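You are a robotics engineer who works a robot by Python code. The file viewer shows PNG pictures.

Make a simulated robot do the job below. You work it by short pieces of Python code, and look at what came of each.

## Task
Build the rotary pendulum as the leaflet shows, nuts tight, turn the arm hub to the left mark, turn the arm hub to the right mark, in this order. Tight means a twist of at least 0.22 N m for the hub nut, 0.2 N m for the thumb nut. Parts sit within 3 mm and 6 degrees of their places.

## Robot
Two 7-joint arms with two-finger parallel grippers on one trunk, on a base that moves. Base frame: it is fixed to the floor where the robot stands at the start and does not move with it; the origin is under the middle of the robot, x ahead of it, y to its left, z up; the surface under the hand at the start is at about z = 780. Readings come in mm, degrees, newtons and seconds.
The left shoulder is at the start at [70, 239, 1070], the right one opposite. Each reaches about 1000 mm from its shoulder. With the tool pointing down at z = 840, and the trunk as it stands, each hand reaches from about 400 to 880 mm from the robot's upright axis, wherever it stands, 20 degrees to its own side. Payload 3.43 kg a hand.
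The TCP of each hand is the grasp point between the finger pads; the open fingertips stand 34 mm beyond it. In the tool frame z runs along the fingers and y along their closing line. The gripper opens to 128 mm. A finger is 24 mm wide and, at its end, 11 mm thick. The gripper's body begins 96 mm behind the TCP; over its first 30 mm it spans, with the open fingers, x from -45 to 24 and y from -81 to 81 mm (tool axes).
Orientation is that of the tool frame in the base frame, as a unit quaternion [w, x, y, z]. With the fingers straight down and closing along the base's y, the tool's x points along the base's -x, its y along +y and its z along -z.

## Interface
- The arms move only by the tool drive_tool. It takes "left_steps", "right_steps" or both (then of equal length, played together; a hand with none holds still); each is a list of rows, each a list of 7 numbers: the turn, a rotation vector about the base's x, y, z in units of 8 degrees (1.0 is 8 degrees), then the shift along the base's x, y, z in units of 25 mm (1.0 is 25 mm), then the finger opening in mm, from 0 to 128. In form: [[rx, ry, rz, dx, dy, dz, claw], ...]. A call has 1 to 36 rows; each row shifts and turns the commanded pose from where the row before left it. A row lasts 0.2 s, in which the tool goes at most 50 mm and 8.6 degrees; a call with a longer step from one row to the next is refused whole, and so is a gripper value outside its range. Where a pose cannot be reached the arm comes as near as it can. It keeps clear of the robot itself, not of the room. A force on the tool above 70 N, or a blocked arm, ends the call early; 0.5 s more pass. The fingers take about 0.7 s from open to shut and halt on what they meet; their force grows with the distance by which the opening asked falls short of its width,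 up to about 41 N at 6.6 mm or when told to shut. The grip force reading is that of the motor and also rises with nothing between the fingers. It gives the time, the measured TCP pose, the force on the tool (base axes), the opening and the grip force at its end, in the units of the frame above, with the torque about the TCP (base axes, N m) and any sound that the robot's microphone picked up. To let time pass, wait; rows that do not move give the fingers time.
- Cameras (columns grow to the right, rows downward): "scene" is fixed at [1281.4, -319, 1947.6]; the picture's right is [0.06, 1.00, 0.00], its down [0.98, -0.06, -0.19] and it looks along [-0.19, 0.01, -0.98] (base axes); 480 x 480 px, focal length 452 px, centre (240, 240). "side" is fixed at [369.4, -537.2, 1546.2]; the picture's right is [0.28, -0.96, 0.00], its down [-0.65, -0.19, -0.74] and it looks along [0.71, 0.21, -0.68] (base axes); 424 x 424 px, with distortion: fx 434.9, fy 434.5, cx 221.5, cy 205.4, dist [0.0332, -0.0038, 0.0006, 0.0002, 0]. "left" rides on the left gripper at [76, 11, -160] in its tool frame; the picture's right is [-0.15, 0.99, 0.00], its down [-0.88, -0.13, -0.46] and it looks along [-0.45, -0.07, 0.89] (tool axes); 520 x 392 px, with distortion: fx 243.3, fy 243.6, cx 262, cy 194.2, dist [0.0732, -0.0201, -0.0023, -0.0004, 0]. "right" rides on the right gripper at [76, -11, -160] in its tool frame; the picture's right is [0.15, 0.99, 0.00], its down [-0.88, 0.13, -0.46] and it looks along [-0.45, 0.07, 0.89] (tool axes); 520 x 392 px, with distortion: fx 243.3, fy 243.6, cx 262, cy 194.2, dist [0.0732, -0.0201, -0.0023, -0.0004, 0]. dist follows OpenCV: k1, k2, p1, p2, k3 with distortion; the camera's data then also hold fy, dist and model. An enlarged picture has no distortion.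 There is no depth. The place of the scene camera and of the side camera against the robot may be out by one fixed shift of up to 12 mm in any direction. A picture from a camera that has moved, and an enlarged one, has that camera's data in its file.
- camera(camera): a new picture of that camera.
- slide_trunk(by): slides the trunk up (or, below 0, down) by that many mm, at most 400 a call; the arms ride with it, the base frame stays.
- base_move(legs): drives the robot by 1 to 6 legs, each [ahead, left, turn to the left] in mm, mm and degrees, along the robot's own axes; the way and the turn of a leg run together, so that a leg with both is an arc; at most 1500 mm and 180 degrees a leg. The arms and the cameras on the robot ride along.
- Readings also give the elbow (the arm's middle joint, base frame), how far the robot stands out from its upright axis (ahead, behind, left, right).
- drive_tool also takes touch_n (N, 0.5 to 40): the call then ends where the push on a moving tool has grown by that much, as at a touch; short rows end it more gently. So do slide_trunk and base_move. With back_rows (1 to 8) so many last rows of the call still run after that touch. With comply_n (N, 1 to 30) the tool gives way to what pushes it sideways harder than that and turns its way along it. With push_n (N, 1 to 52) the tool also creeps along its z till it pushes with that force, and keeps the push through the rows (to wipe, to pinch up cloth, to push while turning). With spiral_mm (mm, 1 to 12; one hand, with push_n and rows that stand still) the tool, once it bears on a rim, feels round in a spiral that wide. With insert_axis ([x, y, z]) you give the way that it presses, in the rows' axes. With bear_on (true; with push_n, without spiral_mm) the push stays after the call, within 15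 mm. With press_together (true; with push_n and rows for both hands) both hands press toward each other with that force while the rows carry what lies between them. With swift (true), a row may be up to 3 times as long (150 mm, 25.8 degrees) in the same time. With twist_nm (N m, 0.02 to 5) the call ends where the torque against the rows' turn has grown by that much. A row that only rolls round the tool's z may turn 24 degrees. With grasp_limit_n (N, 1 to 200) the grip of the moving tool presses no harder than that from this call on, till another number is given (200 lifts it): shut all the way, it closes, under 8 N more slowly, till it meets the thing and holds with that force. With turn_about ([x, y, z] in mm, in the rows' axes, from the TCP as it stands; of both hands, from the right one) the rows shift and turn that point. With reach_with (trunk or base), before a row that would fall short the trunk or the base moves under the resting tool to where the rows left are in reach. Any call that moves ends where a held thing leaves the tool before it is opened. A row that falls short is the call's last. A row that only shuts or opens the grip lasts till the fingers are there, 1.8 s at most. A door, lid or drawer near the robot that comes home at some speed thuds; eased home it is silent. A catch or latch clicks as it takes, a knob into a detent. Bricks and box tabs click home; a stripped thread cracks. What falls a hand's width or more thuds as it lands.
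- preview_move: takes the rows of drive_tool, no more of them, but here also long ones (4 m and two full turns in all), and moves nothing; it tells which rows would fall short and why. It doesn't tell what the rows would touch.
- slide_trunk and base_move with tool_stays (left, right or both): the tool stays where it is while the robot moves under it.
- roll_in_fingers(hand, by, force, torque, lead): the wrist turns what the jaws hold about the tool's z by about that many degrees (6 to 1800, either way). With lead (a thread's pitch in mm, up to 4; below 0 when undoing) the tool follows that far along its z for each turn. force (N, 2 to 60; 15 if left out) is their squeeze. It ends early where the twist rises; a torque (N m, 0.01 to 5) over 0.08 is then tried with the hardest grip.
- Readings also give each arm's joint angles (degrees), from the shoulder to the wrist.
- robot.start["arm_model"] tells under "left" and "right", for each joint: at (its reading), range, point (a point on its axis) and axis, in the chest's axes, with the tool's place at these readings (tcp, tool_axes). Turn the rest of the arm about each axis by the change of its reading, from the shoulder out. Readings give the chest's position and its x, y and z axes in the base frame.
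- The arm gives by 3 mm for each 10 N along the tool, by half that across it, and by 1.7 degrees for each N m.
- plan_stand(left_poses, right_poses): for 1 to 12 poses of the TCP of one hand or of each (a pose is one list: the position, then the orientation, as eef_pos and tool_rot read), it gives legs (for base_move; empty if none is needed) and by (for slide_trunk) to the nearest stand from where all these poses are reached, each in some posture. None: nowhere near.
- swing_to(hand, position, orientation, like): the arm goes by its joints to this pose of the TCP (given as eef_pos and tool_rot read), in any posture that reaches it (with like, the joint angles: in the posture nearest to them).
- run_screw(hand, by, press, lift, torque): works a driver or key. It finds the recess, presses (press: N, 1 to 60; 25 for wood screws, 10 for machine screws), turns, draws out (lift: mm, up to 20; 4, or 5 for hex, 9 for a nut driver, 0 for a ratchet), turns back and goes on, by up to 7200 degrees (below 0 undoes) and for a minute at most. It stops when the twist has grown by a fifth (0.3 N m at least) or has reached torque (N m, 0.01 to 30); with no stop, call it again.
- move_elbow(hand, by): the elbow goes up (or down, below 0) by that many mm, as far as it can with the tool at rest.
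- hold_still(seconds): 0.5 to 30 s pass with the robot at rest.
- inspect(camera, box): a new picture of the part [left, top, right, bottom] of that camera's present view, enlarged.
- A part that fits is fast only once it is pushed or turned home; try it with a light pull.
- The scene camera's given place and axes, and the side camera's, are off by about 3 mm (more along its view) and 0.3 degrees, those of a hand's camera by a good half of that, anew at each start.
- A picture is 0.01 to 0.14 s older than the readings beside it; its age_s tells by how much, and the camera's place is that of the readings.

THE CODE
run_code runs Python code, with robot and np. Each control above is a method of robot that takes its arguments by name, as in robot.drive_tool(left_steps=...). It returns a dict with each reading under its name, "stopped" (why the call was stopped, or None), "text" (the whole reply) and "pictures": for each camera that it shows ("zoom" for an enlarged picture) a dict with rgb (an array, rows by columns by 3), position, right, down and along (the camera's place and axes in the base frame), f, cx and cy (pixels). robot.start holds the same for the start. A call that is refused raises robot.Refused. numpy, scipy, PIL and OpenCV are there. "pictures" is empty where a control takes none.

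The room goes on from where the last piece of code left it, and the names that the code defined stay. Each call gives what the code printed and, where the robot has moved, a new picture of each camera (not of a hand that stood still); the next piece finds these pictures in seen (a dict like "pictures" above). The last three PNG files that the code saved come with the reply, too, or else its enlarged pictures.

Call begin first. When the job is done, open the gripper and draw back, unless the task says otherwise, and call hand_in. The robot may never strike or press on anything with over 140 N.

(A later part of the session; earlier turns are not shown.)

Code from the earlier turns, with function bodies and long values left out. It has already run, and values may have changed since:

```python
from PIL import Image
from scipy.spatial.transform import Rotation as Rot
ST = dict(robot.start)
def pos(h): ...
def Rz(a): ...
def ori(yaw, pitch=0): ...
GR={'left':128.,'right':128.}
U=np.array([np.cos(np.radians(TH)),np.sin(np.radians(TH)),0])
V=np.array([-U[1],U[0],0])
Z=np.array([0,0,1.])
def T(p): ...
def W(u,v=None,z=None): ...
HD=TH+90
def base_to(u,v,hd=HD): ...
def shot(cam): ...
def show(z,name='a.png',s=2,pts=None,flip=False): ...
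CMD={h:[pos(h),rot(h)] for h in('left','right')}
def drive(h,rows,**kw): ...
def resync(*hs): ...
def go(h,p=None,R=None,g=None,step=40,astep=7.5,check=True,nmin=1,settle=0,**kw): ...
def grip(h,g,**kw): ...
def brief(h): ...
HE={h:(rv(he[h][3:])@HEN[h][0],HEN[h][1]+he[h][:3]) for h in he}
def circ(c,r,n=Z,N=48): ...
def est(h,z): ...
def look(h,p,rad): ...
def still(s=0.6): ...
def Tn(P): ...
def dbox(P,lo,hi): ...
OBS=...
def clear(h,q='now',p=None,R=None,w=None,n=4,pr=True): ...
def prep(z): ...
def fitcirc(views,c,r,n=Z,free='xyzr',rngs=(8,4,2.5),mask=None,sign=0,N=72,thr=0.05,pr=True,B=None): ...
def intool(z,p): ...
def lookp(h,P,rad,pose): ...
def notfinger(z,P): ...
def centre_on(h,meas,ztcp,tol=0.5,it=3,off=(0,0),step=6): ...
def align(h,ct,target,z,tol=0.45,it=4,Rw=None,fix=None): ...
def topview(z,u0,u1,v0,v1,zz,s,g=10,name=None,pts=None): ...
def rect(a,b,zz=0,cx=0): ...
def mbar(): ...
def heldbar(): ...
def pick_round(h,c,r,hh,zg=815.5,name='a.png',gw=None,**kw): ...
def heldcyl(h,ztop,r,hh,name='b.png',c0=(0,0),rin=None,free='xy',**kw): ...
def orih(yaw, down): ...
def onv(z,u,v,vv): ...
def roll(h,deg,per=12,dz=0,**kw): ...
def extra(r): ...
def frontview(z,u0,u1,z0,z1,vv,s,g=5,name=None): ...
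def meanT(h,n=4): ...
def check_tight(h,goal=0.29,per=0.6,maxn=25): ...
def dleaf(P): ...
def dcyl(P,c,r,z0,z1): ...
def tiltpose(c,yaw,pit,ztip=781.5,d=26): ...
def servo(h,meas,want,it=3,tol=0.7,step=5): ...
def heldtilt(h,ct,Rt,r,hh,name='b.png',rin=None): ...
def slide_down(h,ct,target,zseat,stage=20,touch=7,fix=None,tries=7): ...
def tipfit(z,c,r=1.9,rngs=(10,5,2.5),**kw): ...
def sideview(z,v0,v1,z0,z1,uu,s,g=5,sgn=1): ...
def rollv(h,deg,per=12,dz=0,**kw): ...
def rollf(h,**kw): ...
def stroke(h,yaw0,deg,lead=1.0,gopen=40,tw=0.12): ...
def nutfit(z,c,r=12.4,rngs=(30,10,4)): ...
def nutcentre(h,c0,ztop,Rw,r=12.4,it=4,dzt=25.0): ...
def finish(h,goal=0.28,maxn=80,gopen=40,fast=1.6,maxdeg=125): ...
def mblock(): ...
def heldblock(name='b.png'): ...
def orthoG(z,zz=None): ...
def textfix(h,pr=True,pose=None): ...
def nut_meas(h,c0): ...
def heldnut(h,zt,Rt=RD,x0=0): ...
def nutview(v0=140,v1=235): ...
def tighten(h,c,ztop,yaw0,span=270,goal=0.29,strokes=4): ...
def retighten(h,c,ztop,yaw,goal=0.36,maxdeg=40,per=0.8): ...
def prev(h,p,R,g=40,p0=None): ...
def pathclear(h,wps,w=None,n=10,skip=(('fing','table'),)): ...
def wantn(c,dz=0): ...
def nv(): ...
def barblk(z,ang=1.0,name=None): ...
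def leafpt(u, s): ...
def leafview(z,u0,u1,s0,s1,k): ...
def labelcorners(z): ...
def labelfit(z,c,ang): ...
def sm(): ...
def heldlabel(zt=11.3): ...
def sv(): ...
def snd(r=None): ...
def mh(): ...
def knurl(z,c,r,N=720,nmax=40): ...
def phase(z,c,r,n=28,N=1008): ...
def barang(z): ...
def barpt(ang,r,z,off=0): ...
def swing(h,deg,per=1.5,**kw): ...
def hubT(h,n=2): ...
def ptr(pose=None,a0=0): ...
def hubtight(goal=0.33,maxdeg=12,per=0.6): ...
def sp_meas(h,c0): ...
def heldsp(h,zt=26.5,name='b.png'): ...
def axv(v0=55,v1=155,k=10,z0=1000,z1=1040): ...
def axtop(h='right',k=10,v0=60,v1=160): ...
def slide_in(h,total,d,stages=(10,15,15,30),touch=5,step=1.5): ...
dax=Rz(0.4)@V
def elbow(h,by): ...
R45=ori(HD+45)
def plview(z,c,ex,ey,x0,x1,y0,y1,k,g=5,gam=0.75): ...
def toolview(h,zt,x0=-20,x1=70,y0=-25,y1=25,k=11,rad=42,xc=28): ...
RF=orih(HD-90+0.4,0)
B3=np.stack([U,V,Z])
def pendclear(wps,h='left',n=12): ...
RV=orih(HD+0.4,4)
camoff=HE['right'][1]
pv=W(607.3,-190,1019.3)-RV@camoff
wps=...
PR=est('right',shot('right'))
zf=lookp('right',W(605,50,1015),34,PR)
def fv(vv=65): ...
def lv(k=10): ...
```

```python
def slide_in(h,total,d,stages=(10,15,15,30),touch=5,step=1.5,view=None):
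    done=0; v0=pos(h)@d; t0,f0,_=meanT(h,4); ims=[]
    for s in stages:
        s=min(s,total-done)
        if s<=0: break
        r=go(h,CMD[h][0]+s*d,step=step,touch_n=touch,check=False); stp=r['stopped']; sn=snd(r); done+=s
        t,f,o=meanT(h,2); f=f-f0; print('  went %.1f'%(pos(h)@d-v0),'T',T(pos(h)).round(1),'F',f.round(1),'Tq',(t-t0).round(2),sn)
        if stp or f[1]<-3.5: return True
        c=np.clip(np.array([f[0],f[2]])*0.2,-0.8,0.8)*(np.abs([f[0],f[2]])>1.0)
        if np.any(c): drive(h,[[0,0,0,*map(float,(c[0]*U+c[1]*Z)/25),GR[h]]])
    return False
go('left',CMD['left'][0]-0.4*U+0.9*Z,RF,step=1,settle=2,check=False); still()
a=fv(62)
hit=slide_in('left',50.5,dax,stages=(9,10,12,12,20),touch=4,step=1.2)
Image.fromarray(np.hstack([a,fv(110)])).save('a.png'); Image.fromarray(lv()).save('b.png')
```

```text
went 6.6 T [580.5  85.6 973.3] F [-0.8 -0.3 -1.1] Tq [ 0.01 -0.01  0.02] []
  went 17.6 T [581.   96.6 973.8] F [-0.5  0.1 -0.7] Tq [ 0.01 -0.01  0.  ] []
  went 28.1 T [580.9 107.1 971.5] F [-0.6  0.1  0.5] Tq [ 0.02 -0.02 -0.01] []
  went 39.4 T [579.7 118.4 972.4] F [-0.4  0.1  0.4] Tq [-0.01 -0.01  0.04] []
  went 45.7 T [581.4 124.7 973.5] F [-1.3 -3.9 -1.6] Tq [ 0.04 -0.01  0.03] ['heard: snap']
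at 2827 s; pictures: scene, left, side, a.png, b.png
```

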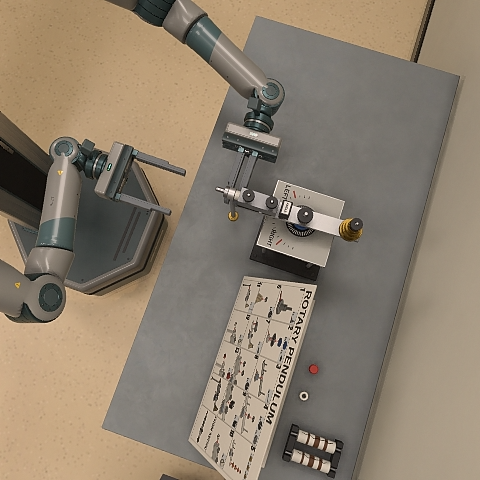

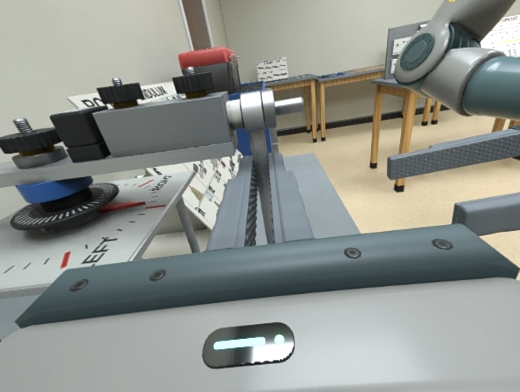

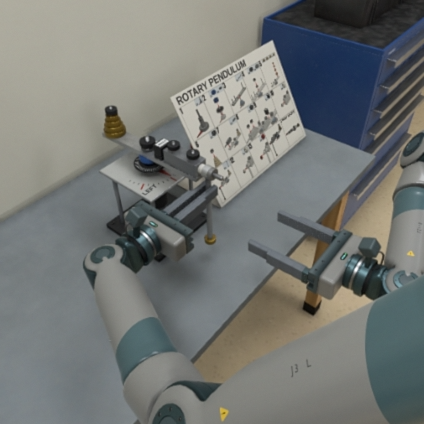

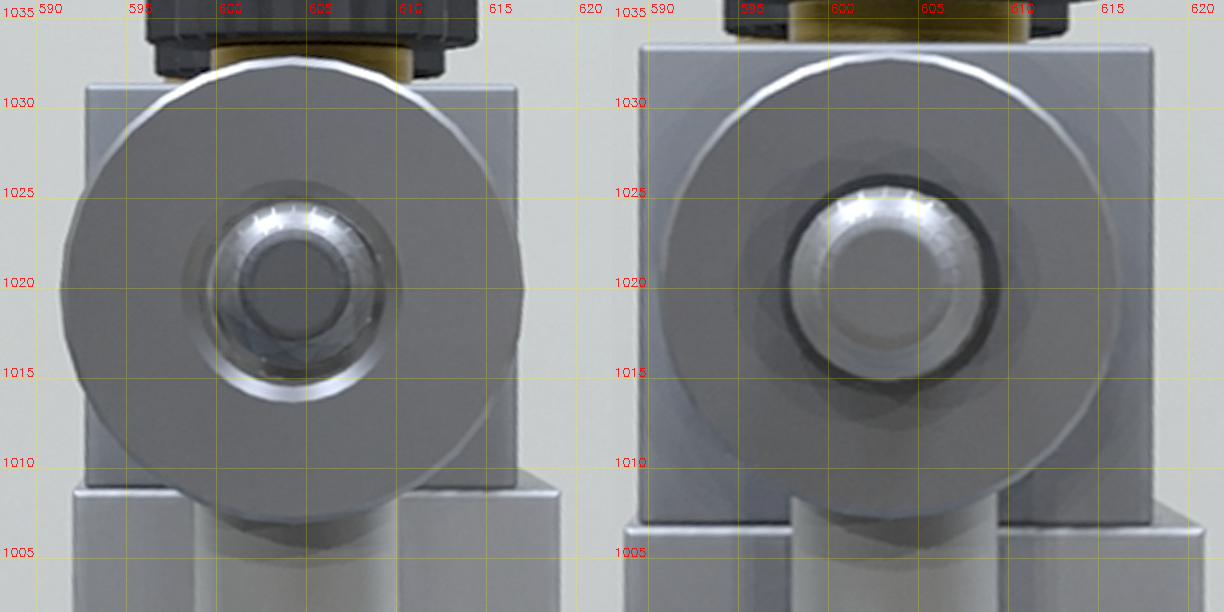

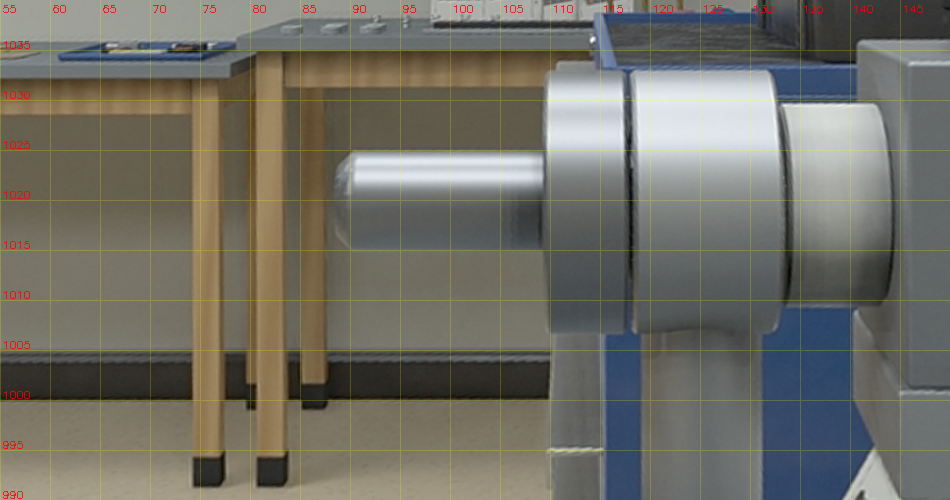

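```python
r=go('left',CMD['left'][0]+0.8*dax,step=0.5,check=False); print(snd(r)); t,f,_=meanT('left',2); print(f.round(1))
for i in range(7):
    r=drive('left',[[0,0,0,*map(float,-0.6*dax/25),0]]); s=snd(r); t,f,_=meanT('left',2); print(i,T(pos('left')).round(1),f.round(1),s)
    if f[1]>1.5: break
drive('left',[[0,0,0,*map(float,0.7*dax/25),0]]); still(0.5)
grip('left',15); grip('left',22); still(0.5); resync('left')
go('left',CMD['left'][0]-45*RF[:,2],step=4,touch_n=4); go('left',CMD['left'][0]-40*RF[:,2],step=10,settle=2); still(1)
Image.fromarray(lv()).save('b.png')
z=lookp('right',W(605,120,920),125,PR); Image.fromarray(frontview(z,540,670,800,1050,125,3.5,g=10)).save('a.png')
```

```text
[]
[-0.  -5.4 -1.8]
0 [582.  124.8 973.4] [-1.4 -5.  -1.8] []
1 [581.3 126.3 973.4] [-1.2 -4.  -0.2] []
2 [581.6 126.2 973.4] [-0.5 -2.  -0. ] []
3 [581.1 126.3 973.4] [ 0.4 -1.  -0.2] []
4 [580.9 126.1 973.7] [ 1.4  2.  -2. ] []
at 2844 s; pictures: scene, left, side, b.png, a.png
```

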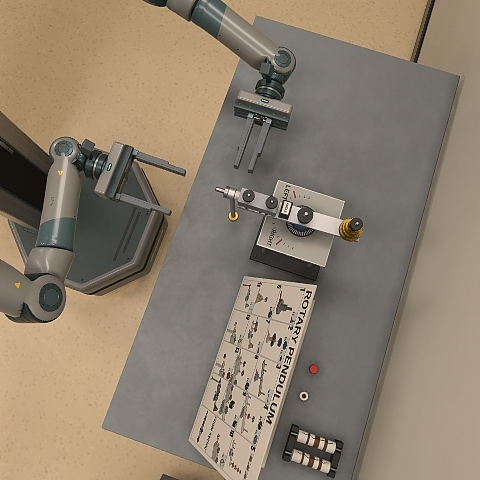

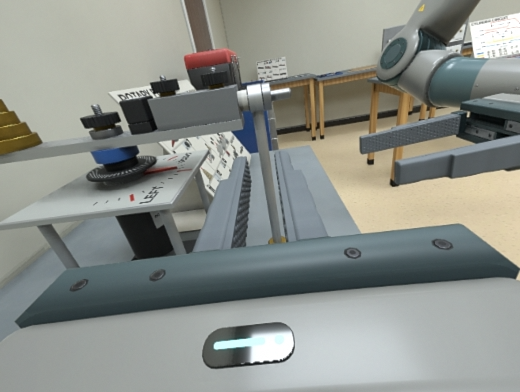

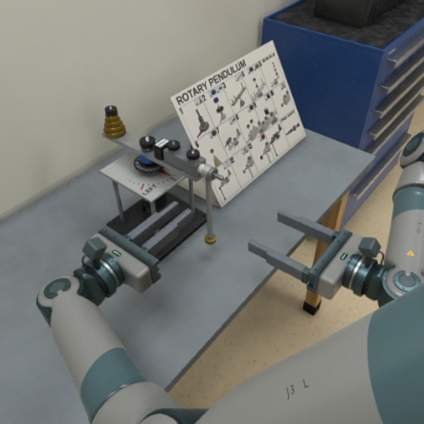

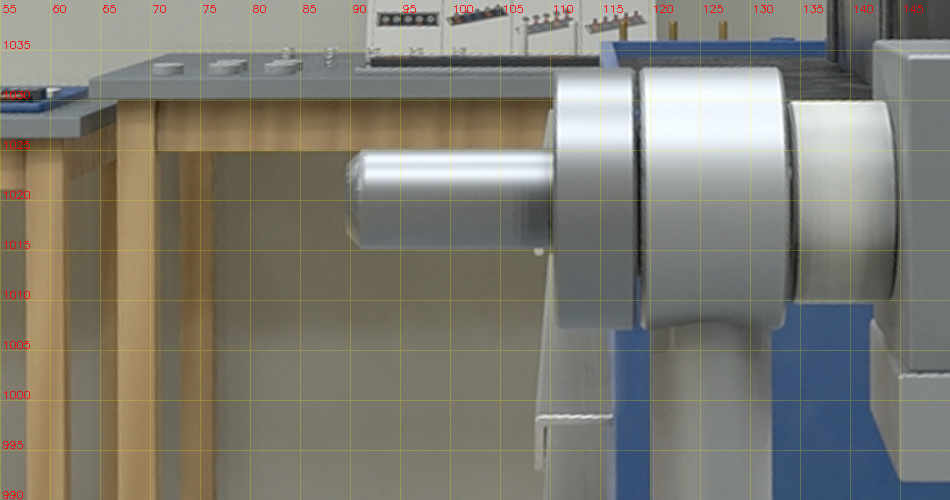

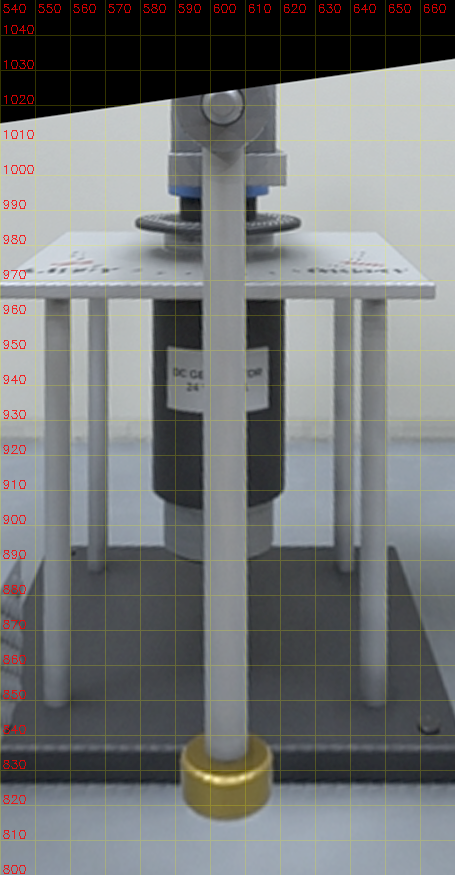

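```python
OBS['pend']=lambda P:dbox(P,(590,108,815),(619,141,1034))
go('left',W(380,60,1020),RF,g=60,step=25); go('left',W(360,10,1040),RF,step=25); print(ST['left_joint angles'])
wps=[(W(700,-30,960),orih(HD,8)),(W(770,-10,1010),orih(HD,35)),(W(850,40,1090),orih(HD,70)),(W(950,130,1150),ori(HD+178))]
pathclear('right',wps,40)
for p,R in wps: go('right',p,R,g=40,step=30); print(ST['right_joint angles'])
base_to(700,-205); resync(); brief('right'); brief('left'); clear('left'); clear('right')
```

```text
[13.6, 54.9, -27.7, 87.0, 148.8, -76.1, 78.8]
path [(116, 'fing', 'blk', 0.7), (119, 'fing', 'blk', 0.0), (142, 'fing', 'blk', 0.0), (204, 'fing', 'blk', 0.0)]
[26.2, 24.0, -95.5, 120.1, -58.4, -97.0, -92.5]
[33.0, 32.2, -78.3, 140.8, -15.9, -104.2, -104.8]
[56.0, 41.0, -57.8, 132.7, 55.0, -108.0, -106.3]
[78.8, 46.6, -69.9, 99.9, 84.3, -102.7, -127.2]
base [ 701.551 -200.166    0.   ] 67.6 None
right t=2856 T [ 995.2  416.9 1152.2] cmd [ 995.2  416.9 1152.2] z [-0.001 -0.002 -1.   ] yaw -182.0 F [ 0.5 -0.8  0.2] Tq [-0.03  0.01  0.01] w 40.1 gf 0.1 j [78.8, 46.6, -69.9, 100.0, 84.3, -102.8, -127.0]
left t=2856 T [ 404.6  293.  1040.2] cmd [ 404.6  293.  1040.2] z [1.    0.007 0.002] yaw 90.4 F [ 0.3 -0.3 -0.3] Tq [-0.05  0.02 -0.04] w 59.9 gf 0.1 j [13.4, 55.1, -27.5, 87.2, 149.0, -76.3, 78.8]
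left clear [(123, 'fing', 'stand'), (160, 'fing', 'wts'), (162, 'fing', 'bar'), (163, 'fing', 'blk')]
right clear [(90, 'cam', 'wall'), (97, 'fing', 'leaf'), (124, 'wrist', 'wall'), (143, 'fore', 'wall')]
at 2856 s; pictures: scene, right, left, side
```

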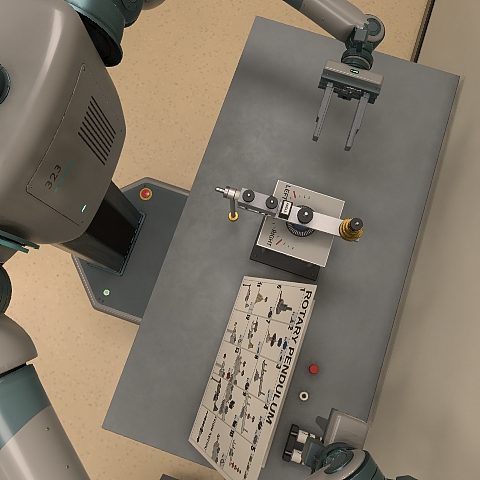

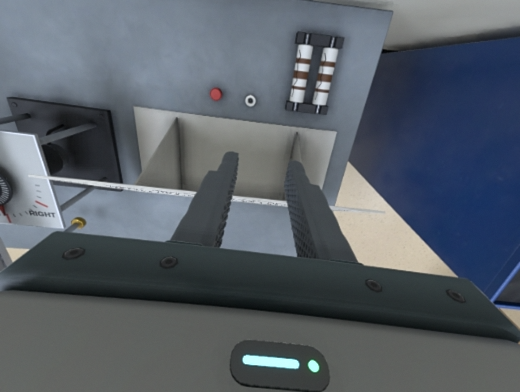

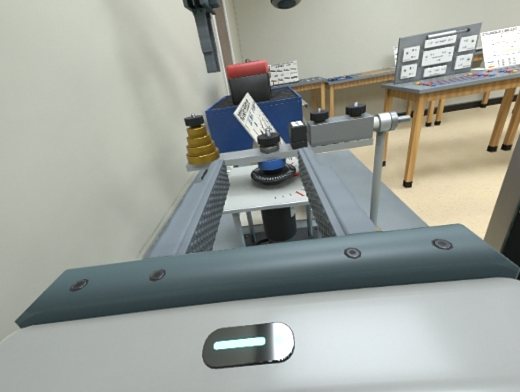

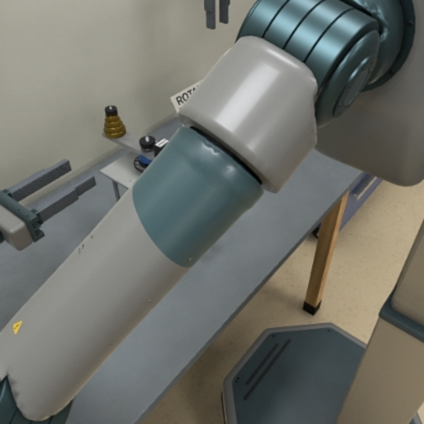

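```python
R180=ori(HD+178)
go('right',W(968,445,1130),R180,g=34,step=20,settle=2); still()
z=look('right',W(960,435,790),95); Image.fromarray(topview(z,870,1060,380,490,789,5,g=10)).save('a.png')
elbow('right',150); clear('right'); print(ST['right_joint angles'])
for zz in (1050,980,920,880):
    go('right',W(968,445,zz),R180,step=15,touch_n=8); c=clear('right',n=5); print(zz,ST['right_joint angles'],T(ST['right_elbow']).round())
    if min(x[0] for x in c if x[1]=='fore')<45 or ST['stopped']: break
```

```text
elbow [1190.85   201.857 1459.9  ] None
right clear [(60, 'cam', 'wall'), (96, 'wrist', 'wall'), (100, 'fing', 'leaf'), (114, 'fore', 'wall')]
[108.0, 39.6, -118.6, 94.3, 103.1, -72.4, -129.2]
right clear [(63, 'cam', 'wall'), (72, 'fing', 'leaf'), (97, 'wrist', 'wall'), (99, 'body', 'leaf'), (103, 'box', 'leaf')]
1050 [100.6, 38.8, -120.0, 93.5, 97.4, -66.2, -127.4] [1186.  216. 1419.]
right clear [(48, 'box', 'leaf'), (62, 'body', 'leaf'), (62, 'cam', 'wall'), (62, 'fing', 'leaf'), (89, 'flange', 'leaf')]
980 [94.4, 37.0, -121.7, 90.1, 93.9, -60.8, -127.3] [1180.  228. 1378.]
right clear [(36, 'box', 'leaf'), (52, 'body', 'leaf'), (53, 'fing', 'leaf'), (55, 'fing', 'other'), (55, 'flange', 'leaf')]
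920 [88.3, 34.8, -122.7, 85.7, 91.2, -56.2, -127.5] [1166.  235. 1342.]
right clear [(19, 'fing', 'other'), (30, 'box', 'leaf'), (40, 'wrist', 'leaf'), (47, 'body', 'leaf'), (47, 'fing', 'leaf')]
880 [85.7, 33.1, -124.3, 82.3, 91.3, -53.1, -128.5] [1152.  240. 1318.]
at 2872 s; pictures: scene, right, side, a.png
```

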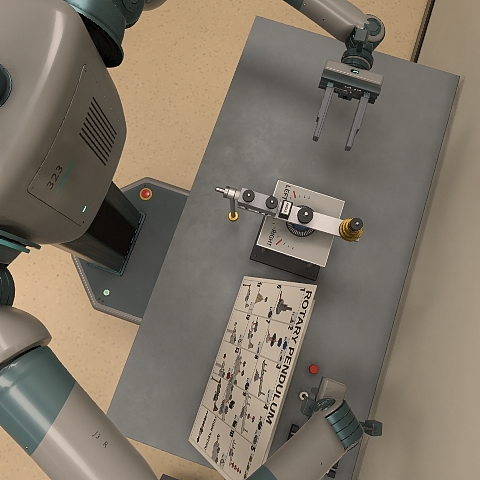

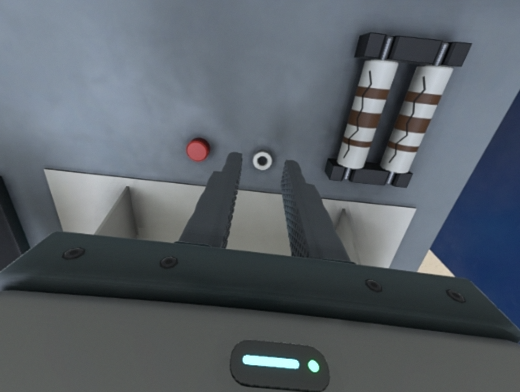

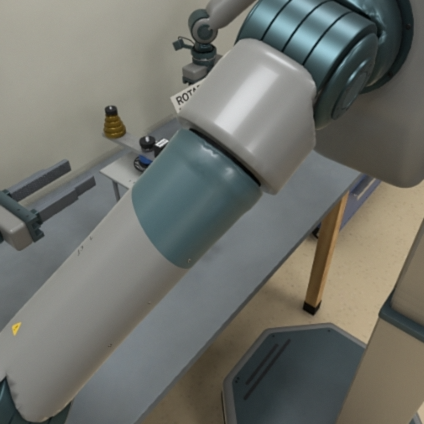

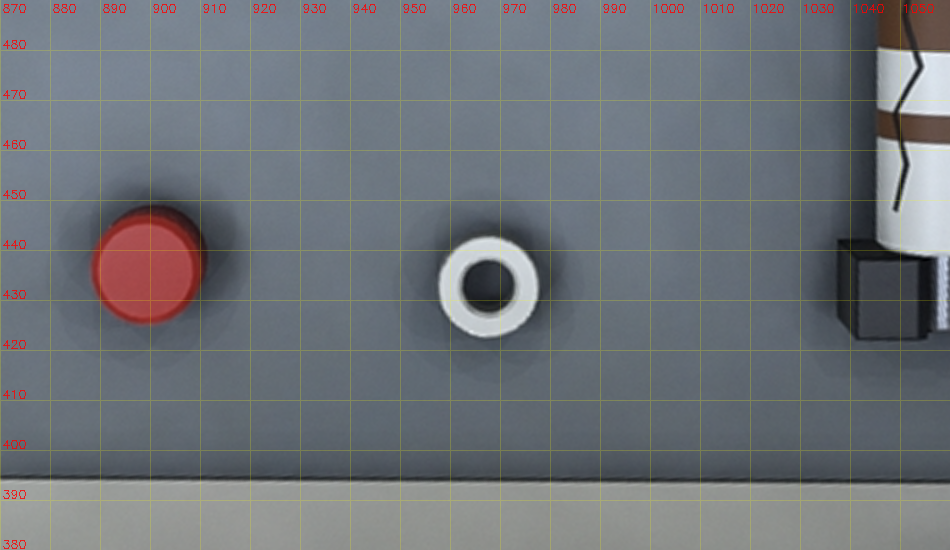

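```python
OBS['other']=lambda P:dbox(P,(1033,415,780),(1140,570,850))
def armleaf(c): return [(x[0],x[1]) for x in c if x[2]=='leaf' and x[1] in('fore','wrist','flange','upper')][:3]
go('right',W(967.6,438,850),R180,step=8,touch_n=6,settle=2); still(); c=clear('right',pr=False); print(armleaf(c))
m=sp_meas('right',W(967.6,432.7,789))
if armleaf(c)[0][0]>22:
    z,cc=centre_on('right',m,832,it=1,tol=1.0); c=clear('right',pr=False); print(armleaf(c))
    show(z,'a.png',pts=[circ(cc,9.95)]); brief('right')
```

```text
[(17, 'wrist'), (28, 'fore'), (38, 'flange')]
at 2875 s; pictures: scene, right, side
```

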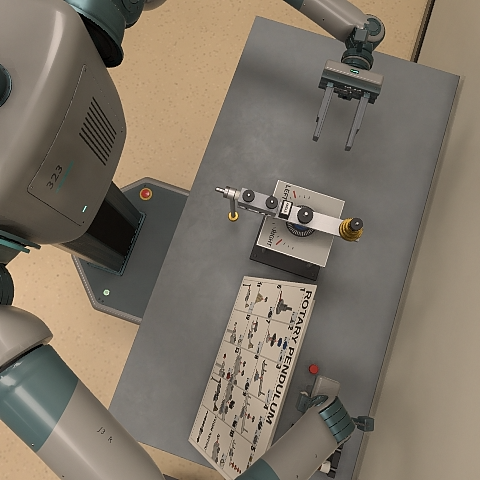

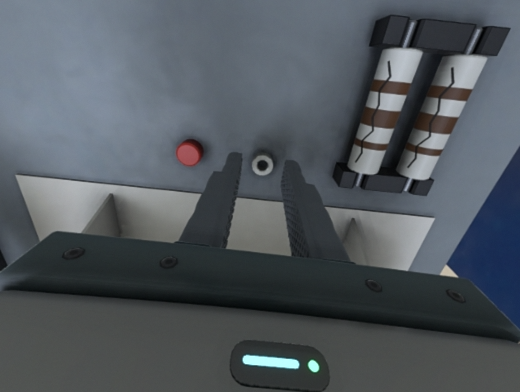

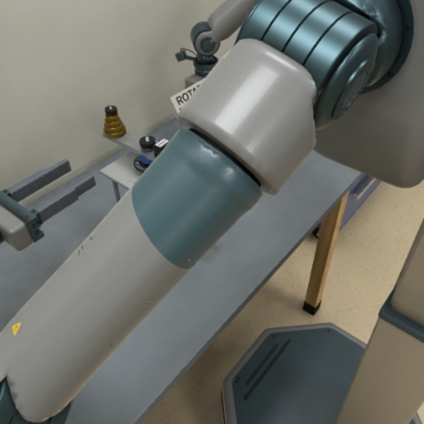

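```python
TL=8; RT=ori(HD+178,TL)
def wants(c,dz=0): return tiltpose(c-[0,0,4.5],178,TL,ztip=781.3+dz)[0]
c0=W(967.6,432.7,789); print(T(wants(c0)))
go('right',wants(c0,32),RT,step=6,astep=3,touch_n=6,settle=2); still(); print(armleaf(clear('right')))
z,cc=servo('right',m,lambda c:wants(c,13),it=1,tol=1.0); c=clear('right',pr=False); print(armleaf(c))
if armleaf(c)[0][0]>20:
    z,cc=servo('right',m,wants,it=3,tol=0.7,step=3); c=clear('right'); print(armleaf(c))
show(z,'a.png',pts=[circ(cc,9.95)]); brief('right'); print(intool(z,cc))
```

```text
[967.758 437.214 816.639]
right clear [(29, 'fing', 'other'), (39, 'box', 'leaf'), (41, 'cam', 'wall'), (41, 'fing', 'leaf')]
[(47, 'fore'), (52, 'wrist'), (63, 'flange')]
  part [969.6 431.5 789. ] tcp err [  1.51  -3.63 -19.57]
  part [969.  432.1 789. ] tcp err [0.19 0.87 1.74]
[(32, 'fore'), (43, 'wrist'), (56, 'flange')]
  part [969.  432.1 789. ] tcp err [  0.13  -0.95 -11.26]
  part [969.3 431.7 789. ] tcp err [-0.23 -1.27 -0.01]
  part [968.4 431.8 789. ] tcp err [-0.43  0.03 -0.25]
right clear [(20, 'fing', 'table'), (23, 'fore', 'leaf'), (29, 'box', 'leaf'), (30, 'fing', 'other')]
[(23, 'fore'), (40, 'wrist'), (54, 'flange')]
right t=2882 T [968.  436.7 816.8] cmd [969.  436.2 817.6] z [-0.002 -0.132 -0.991] yaw -181.9 F [-0.1 -0.   0.5] Tq [-0.01 -0.01  0.03] w 34.0 gf 0.1 j [77.3, 28.5, -121.6, 68.3, 99.3, -56.5, -140.1]
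[-0.757 -0.471 28.241]
at 2882 s; pictures: scene, right, side, a.png
```

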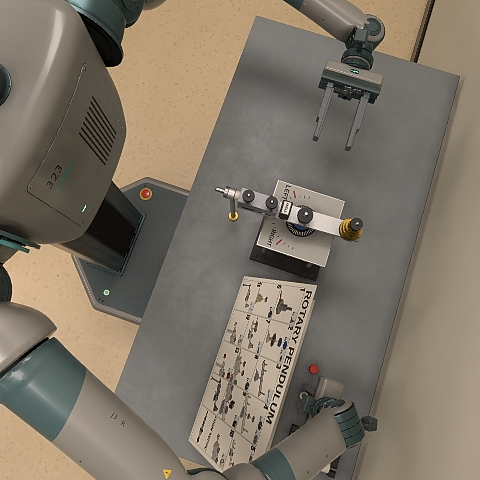

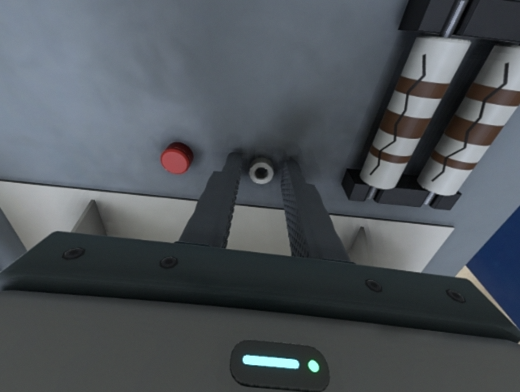

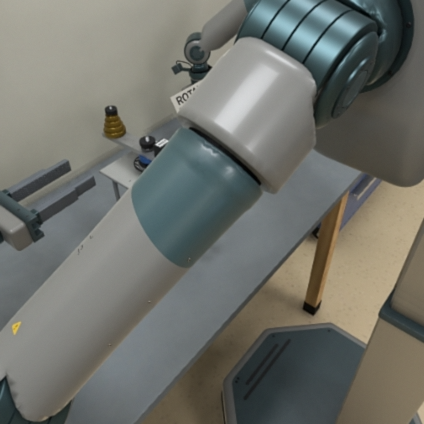

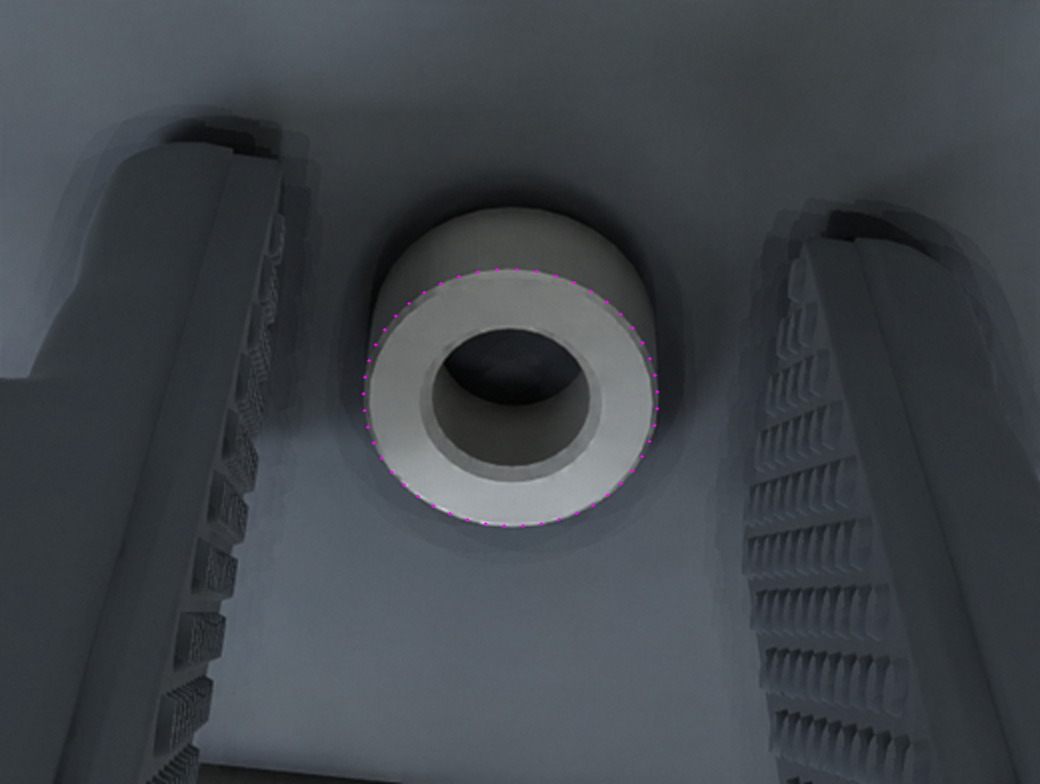

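```python
ct2=intool(z,cc); Rgrab=z['R'].copy()
grip('right',0); still(0.5); brief('right'); go('right',CMD['right'][0]+15*Z+3*V,step=4); still()
zz_=lookp('right',Rgrab@ct2,22,(np.zeros(3),Rgrab))
c2,r2=fitcirc([zz_],Rgrab@ct2,9.95,free='xyr',rngs=(8,4,2.5),pr=False,B=np.eye(3),sign=-1,mask=lambda zz,Q:notfinger(zz,Q+Rgrab@ct2))
print((Rgrab.T@c2).round(2),2*r2); ct2=Rgrab.T@c2; at2=Rgrab.T@(-Z); print(at2)
show(zz_,'b.png',pts=[circ(c2,r2),circ(c2-[0,0,9],r2),circ(c2-[0,0,0.7],5.3),circ(c2-[0,0,8.3],5.3)])
zc=look('right',W(901,436,790),22); show(zc,'a.png')
```

```text
right t=2883 T [969.8 438.2 816.9] cmd [969.2 436.7 817.4] z [-0.003 -0.134 -0.991] yaw -181.9 F [ 0.2 -0.9  0.3] Tq [ 0.01 -0.01 -0.04] w 18.7 gf 41.3 j [77.3, 28.4, -121.6, 68.2, 99.3, -56.6, -140.1]
[-0.82 -0.   28.25] 19.93784234544196
[ 0.133 -0.001  0.991]
at 2885 s; pictures: scene, right, side, b.png, a.png
```

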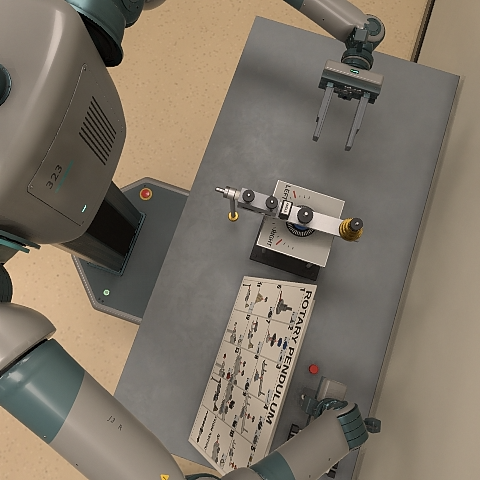

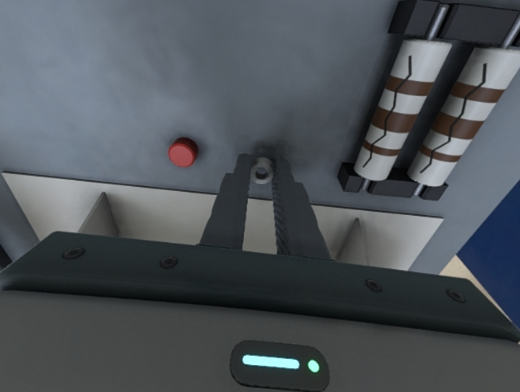

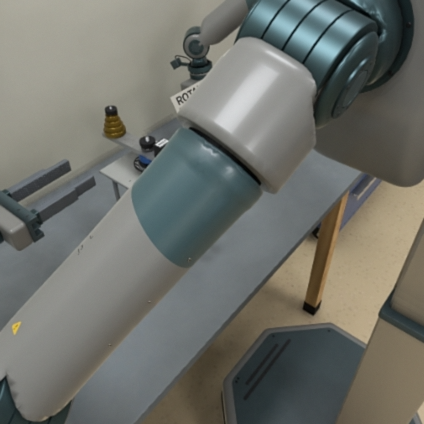

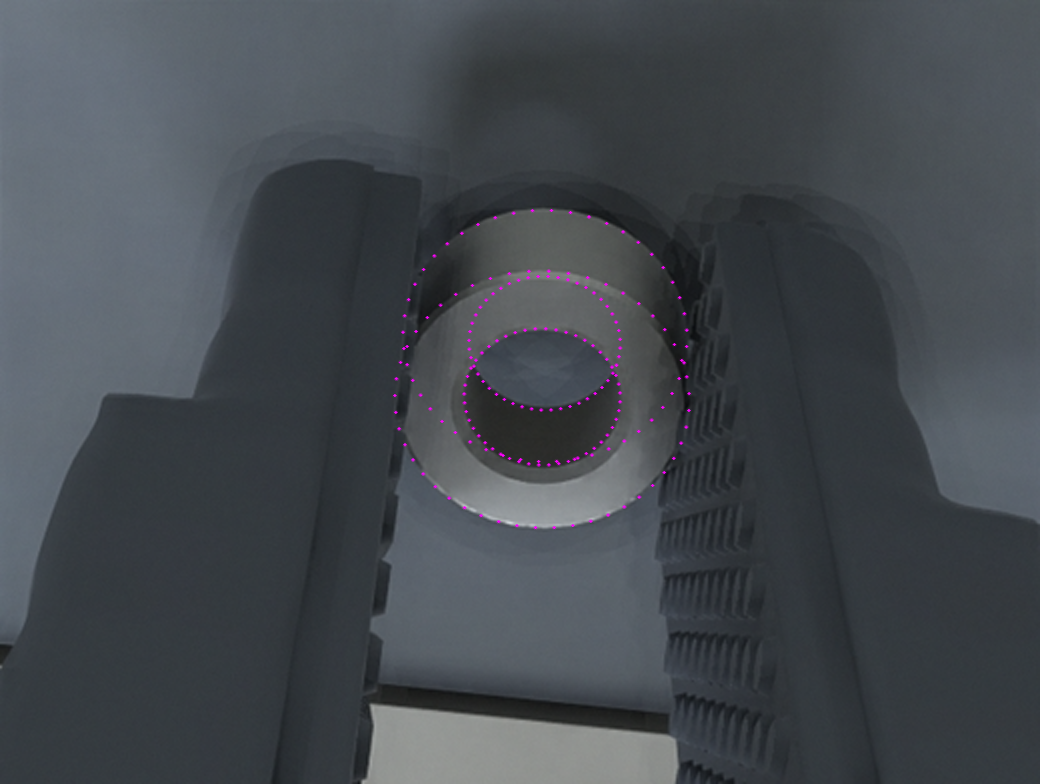

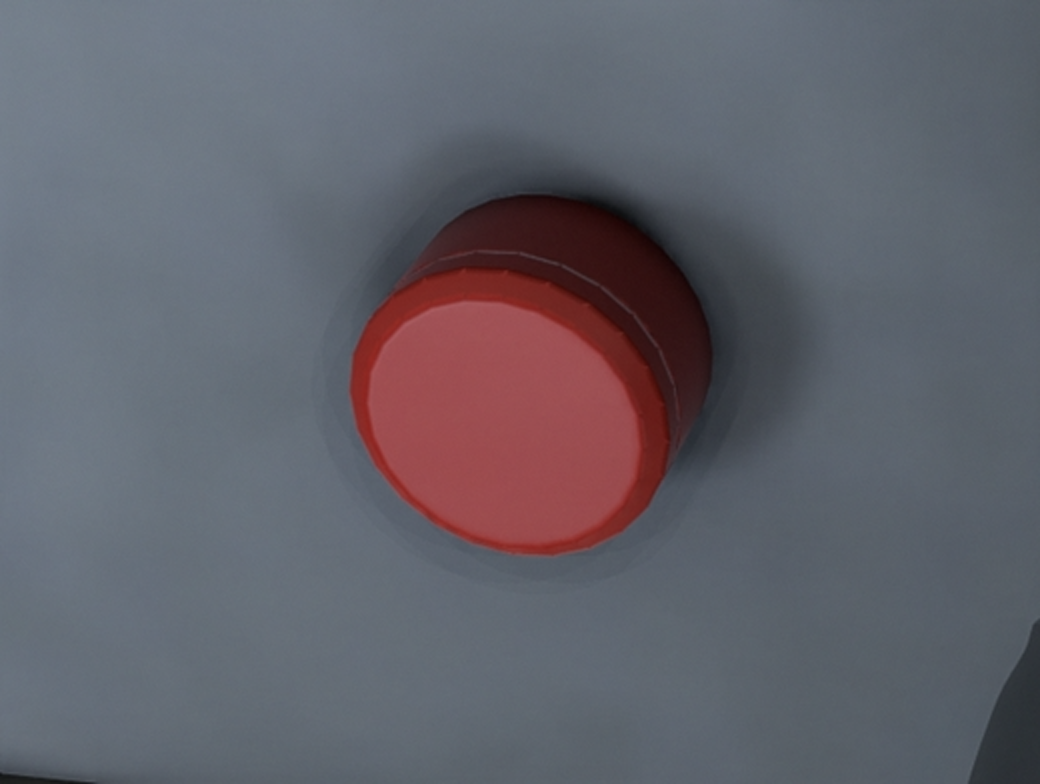

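```python
for zz in (880,960,1060,1150):
    go('right',W(968,443,zz),RT,step=15,touch_n=8); c=clear('right',n=3)
    if ST['stopped']: raise RuntimeError('touch')
base_to(680,-500); resync(); brief('right'); brief('left')
go('left',W(490,95,975),RF,g=60,step=25,settle=2); clear('left')
tl=np.degrees(np.arcsin(at2[0])); RH2=orih(HD+0.2,tl); print((B3@RH2@at2).round(4))
def tcpfor(face,R,ct,at,th): return face-R@(ct+th*at)
pH=tcpfor(W(603.8,60,1020.5),RH2,ct2,at2,9)
wps=[(W(850,60,1100),orih(HD,75)),(W(740,20,1040),orih(HD,35)),(W(680,10,1025),RH2),(pH,RH2)]
if pathclear('right',wps,20)>15:
    for p,R in wps: go('right',p,R,step=30); print(ST['right_joint angles'])
    go('right',settle=2); still(); brief('right'); clear('right')
    PL=est('left',shot('left')); Image.fromarray(axv(40,145,9)).save('a.png')
    z,im=axtop(k=8); Image.fromarray(im).save('b.png'); print(T(z['p']+z['R']@(ct2+9*at2)))
```

```text
right clear [(39, 'cam', 'wall'), (45, 'box', 'leaf'), (46, 'fing', 'leaf')]
right clear [(37, 'cam', 'wall'), (58, 'box', 'leaf'), (59, 'fing', 'leaf')]
right clear [(39, 'cam', 'wall'), (69, 'wrist', 'wall'), (70, 'fing', 'leaf')]
right clear [(36, 'cam', 'wall'), (68, 'wrist', 'wall'), (84, 'fore', 'wall')]
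base [ 679.591 -500.925    0.   ] 68.1 None
right t=2902 T [ 941.2  144.6 1149.3] cmd [ 941.2  144.6 1149.3] z [-0.002 -0.139 -0.99 ] yaw -181.5 F [-0.1  0.4  0.6] Tq [ 0.   -0.01  0.01] w 18.7 gf 40.8 j [107.2, 37.1, -116.1, 87.2, 110.6, -81.1, -134.5]
left t=2902 T [ 377.8   -9.  1041.1] cmd [ 377.8   -9.  1041.1] z [1.    0.015 0.004] yaw 90.8 F [-0.5  0.7 -0.3] Tq [ 0.   -0.01  0.01] w 59.9 gf 0.0 j [13.4, 55.0, -27.5, 87.1, 148.9, -76.3, 78.8]
left clear [(68, 'fing', 'stand'), (75, 'fing', 'bar'), (78, 'fing', 'blk'), (84, 'fing', 'pend')]
[-0.005  1.     0.   ]
path [(205, 'body', 'blk', 1.0), (111, 'fing', 'blk', 1.0), (72, 'fing', 'blk', 1.0), (47, 'fing', 'blk', 1.0)]
[107.7, 36.8, -119.9, 122.8, 75.6, -65.0, -91.3]
[87.5, 12.7, -128.3, 135.2, 18.3, -104.8, -45.8]
[13.1, 13.7, -68.1, 121.1, -58.3, -79.2, -114.5]
[15.1, 3.7, -69.2, 111.9, -60.1, -79.6, -115.3]
right t=2915 T [ 603.1   21.6 1025.1] cmd [ 603.6   22.5 1025. ] z [-0.003  0.991 -0.137] yaw -179.8 F [ 0.4 -0.8  0. ] Tq [ 0.02 -0.    0.01] w 18.7 gf 40.5 j [15.1, 3.7, -69.2, 111.9, -60.1, -79.5, -115.3]
right clear [(49, 'fing', 'blk'), (70, 'fing', 'pend'), (105, 'fing', 'bar'), (144, 'body', 'blk')]
[ 603.511   58.989 1020.24 ]
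at 2915 s; pictures: scene, right, left, side, a.png, b.png
```

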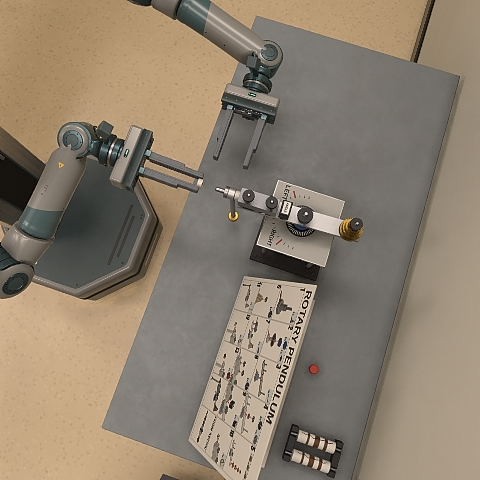

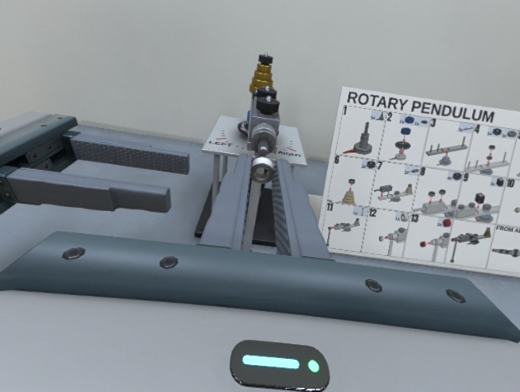

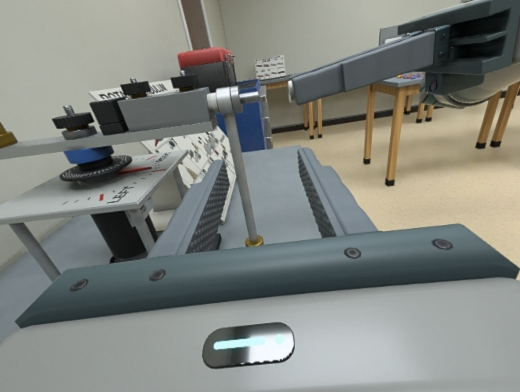

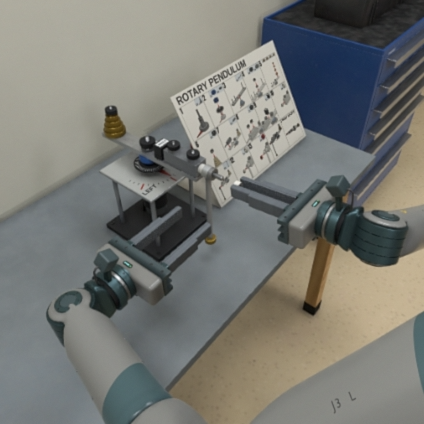

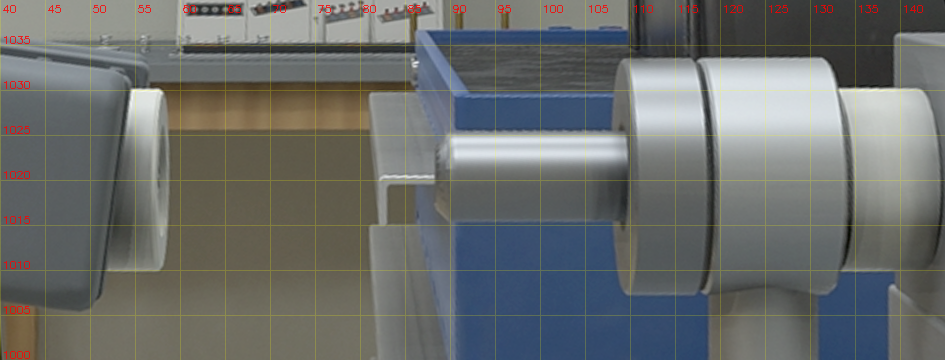

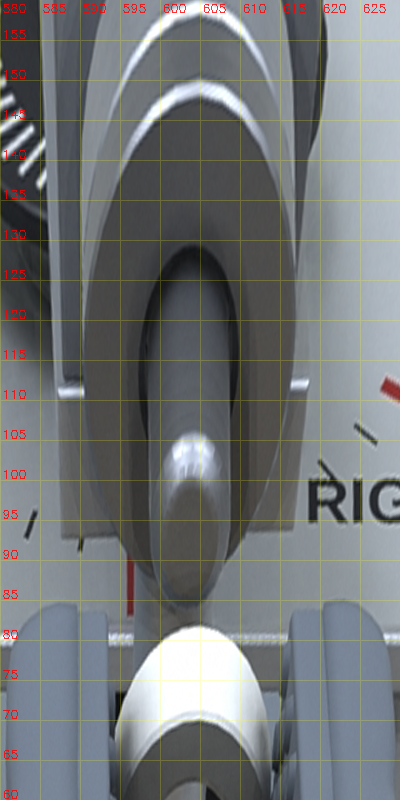

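```python
dax=Rz(0.1)@V
go('right',CMD['right'][0]+26.5*dax+0.3*Z+0.1*U,RH2,step=4,settle=2,touch_n=4); still(); brief('right')
Image.fromarray(axv(65,125,16,1003,1037)).save('a.png')
z,im=axtop(k=8); Image.fromarray(im).save('b.png'); print(T(z['p']+z['R']@(ct2+9*at2)))
```

```text
right t=2918 T [ 603.3   48.3 1024.7] cmd [ 603.6   48.8 1025.2] z [-0.001  0.991 -0.131] yaw -179.9 F [-0.1  0.2  0.8] Tq [ 0.01 -0.02  0.01] w 18.7 gf 41.0 j [17.1, 3.6, -67.4, 109.1, -58.4, -77.4, -114.1]
[ 603.817   85.598 1019.241]
at 2918 s; pictures: scene, right, side, a.png, b.png
```

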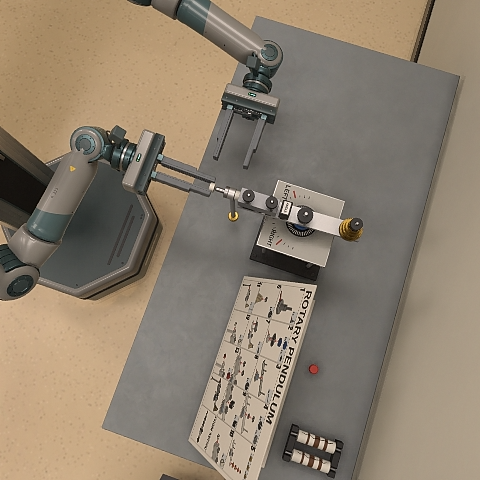

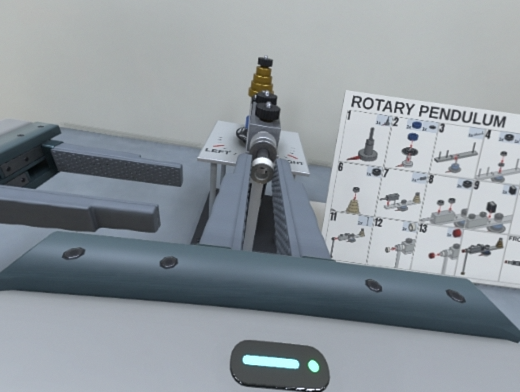

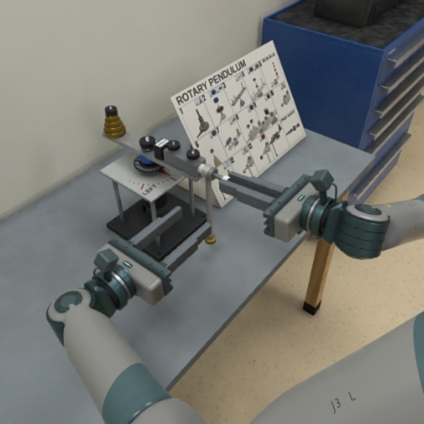

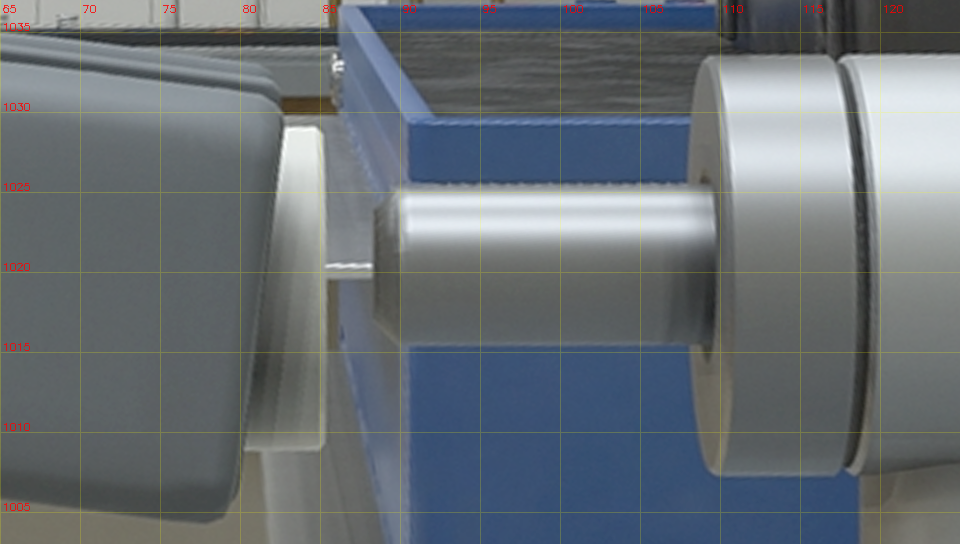

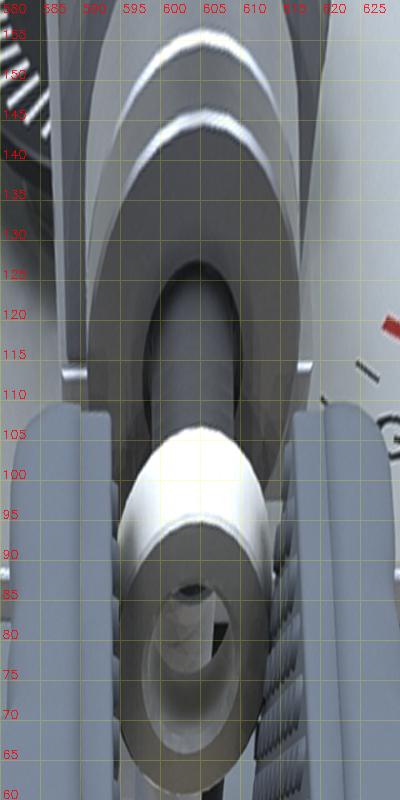

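```python
go('right',CMD['right'][0]+1.3*Z+0.2*U,RH2,step=1,settle=2,check=False); still(); a=axv(65,125,14,1003,1037)
hit=slide_in('right',26.5,dax,stages=(8,8,12),touch=4,step=1.0)
b=axv(65,125,14,1003,1037); Image.fromarray(np.vstack([a,b])).save('a.png')
```

```text
went 8.1 T [ 602.6   57.6 1025.4] F [-0.3  0.1  0. ] Tq [0.01 0.01 0.03] []
  went 16.7 T [ 604.    66.2 1026. ] F [-0.6 -0.2 -0.1] Tq [-0.02  0.    0.04] []
STOPPED: stopped in row 11 (right hand): the force on the tool changed by as much as was asked; the commanded pose now lies on the row's line, as far along as the tool got
  went 23.3 T [ 604.5   72.8 1025.2] F [ 0.1 -0.7  0.2] Tq [-0.02  0.01  0.02] []
at 2932 s; pictures: scene, right, side, a.png
```

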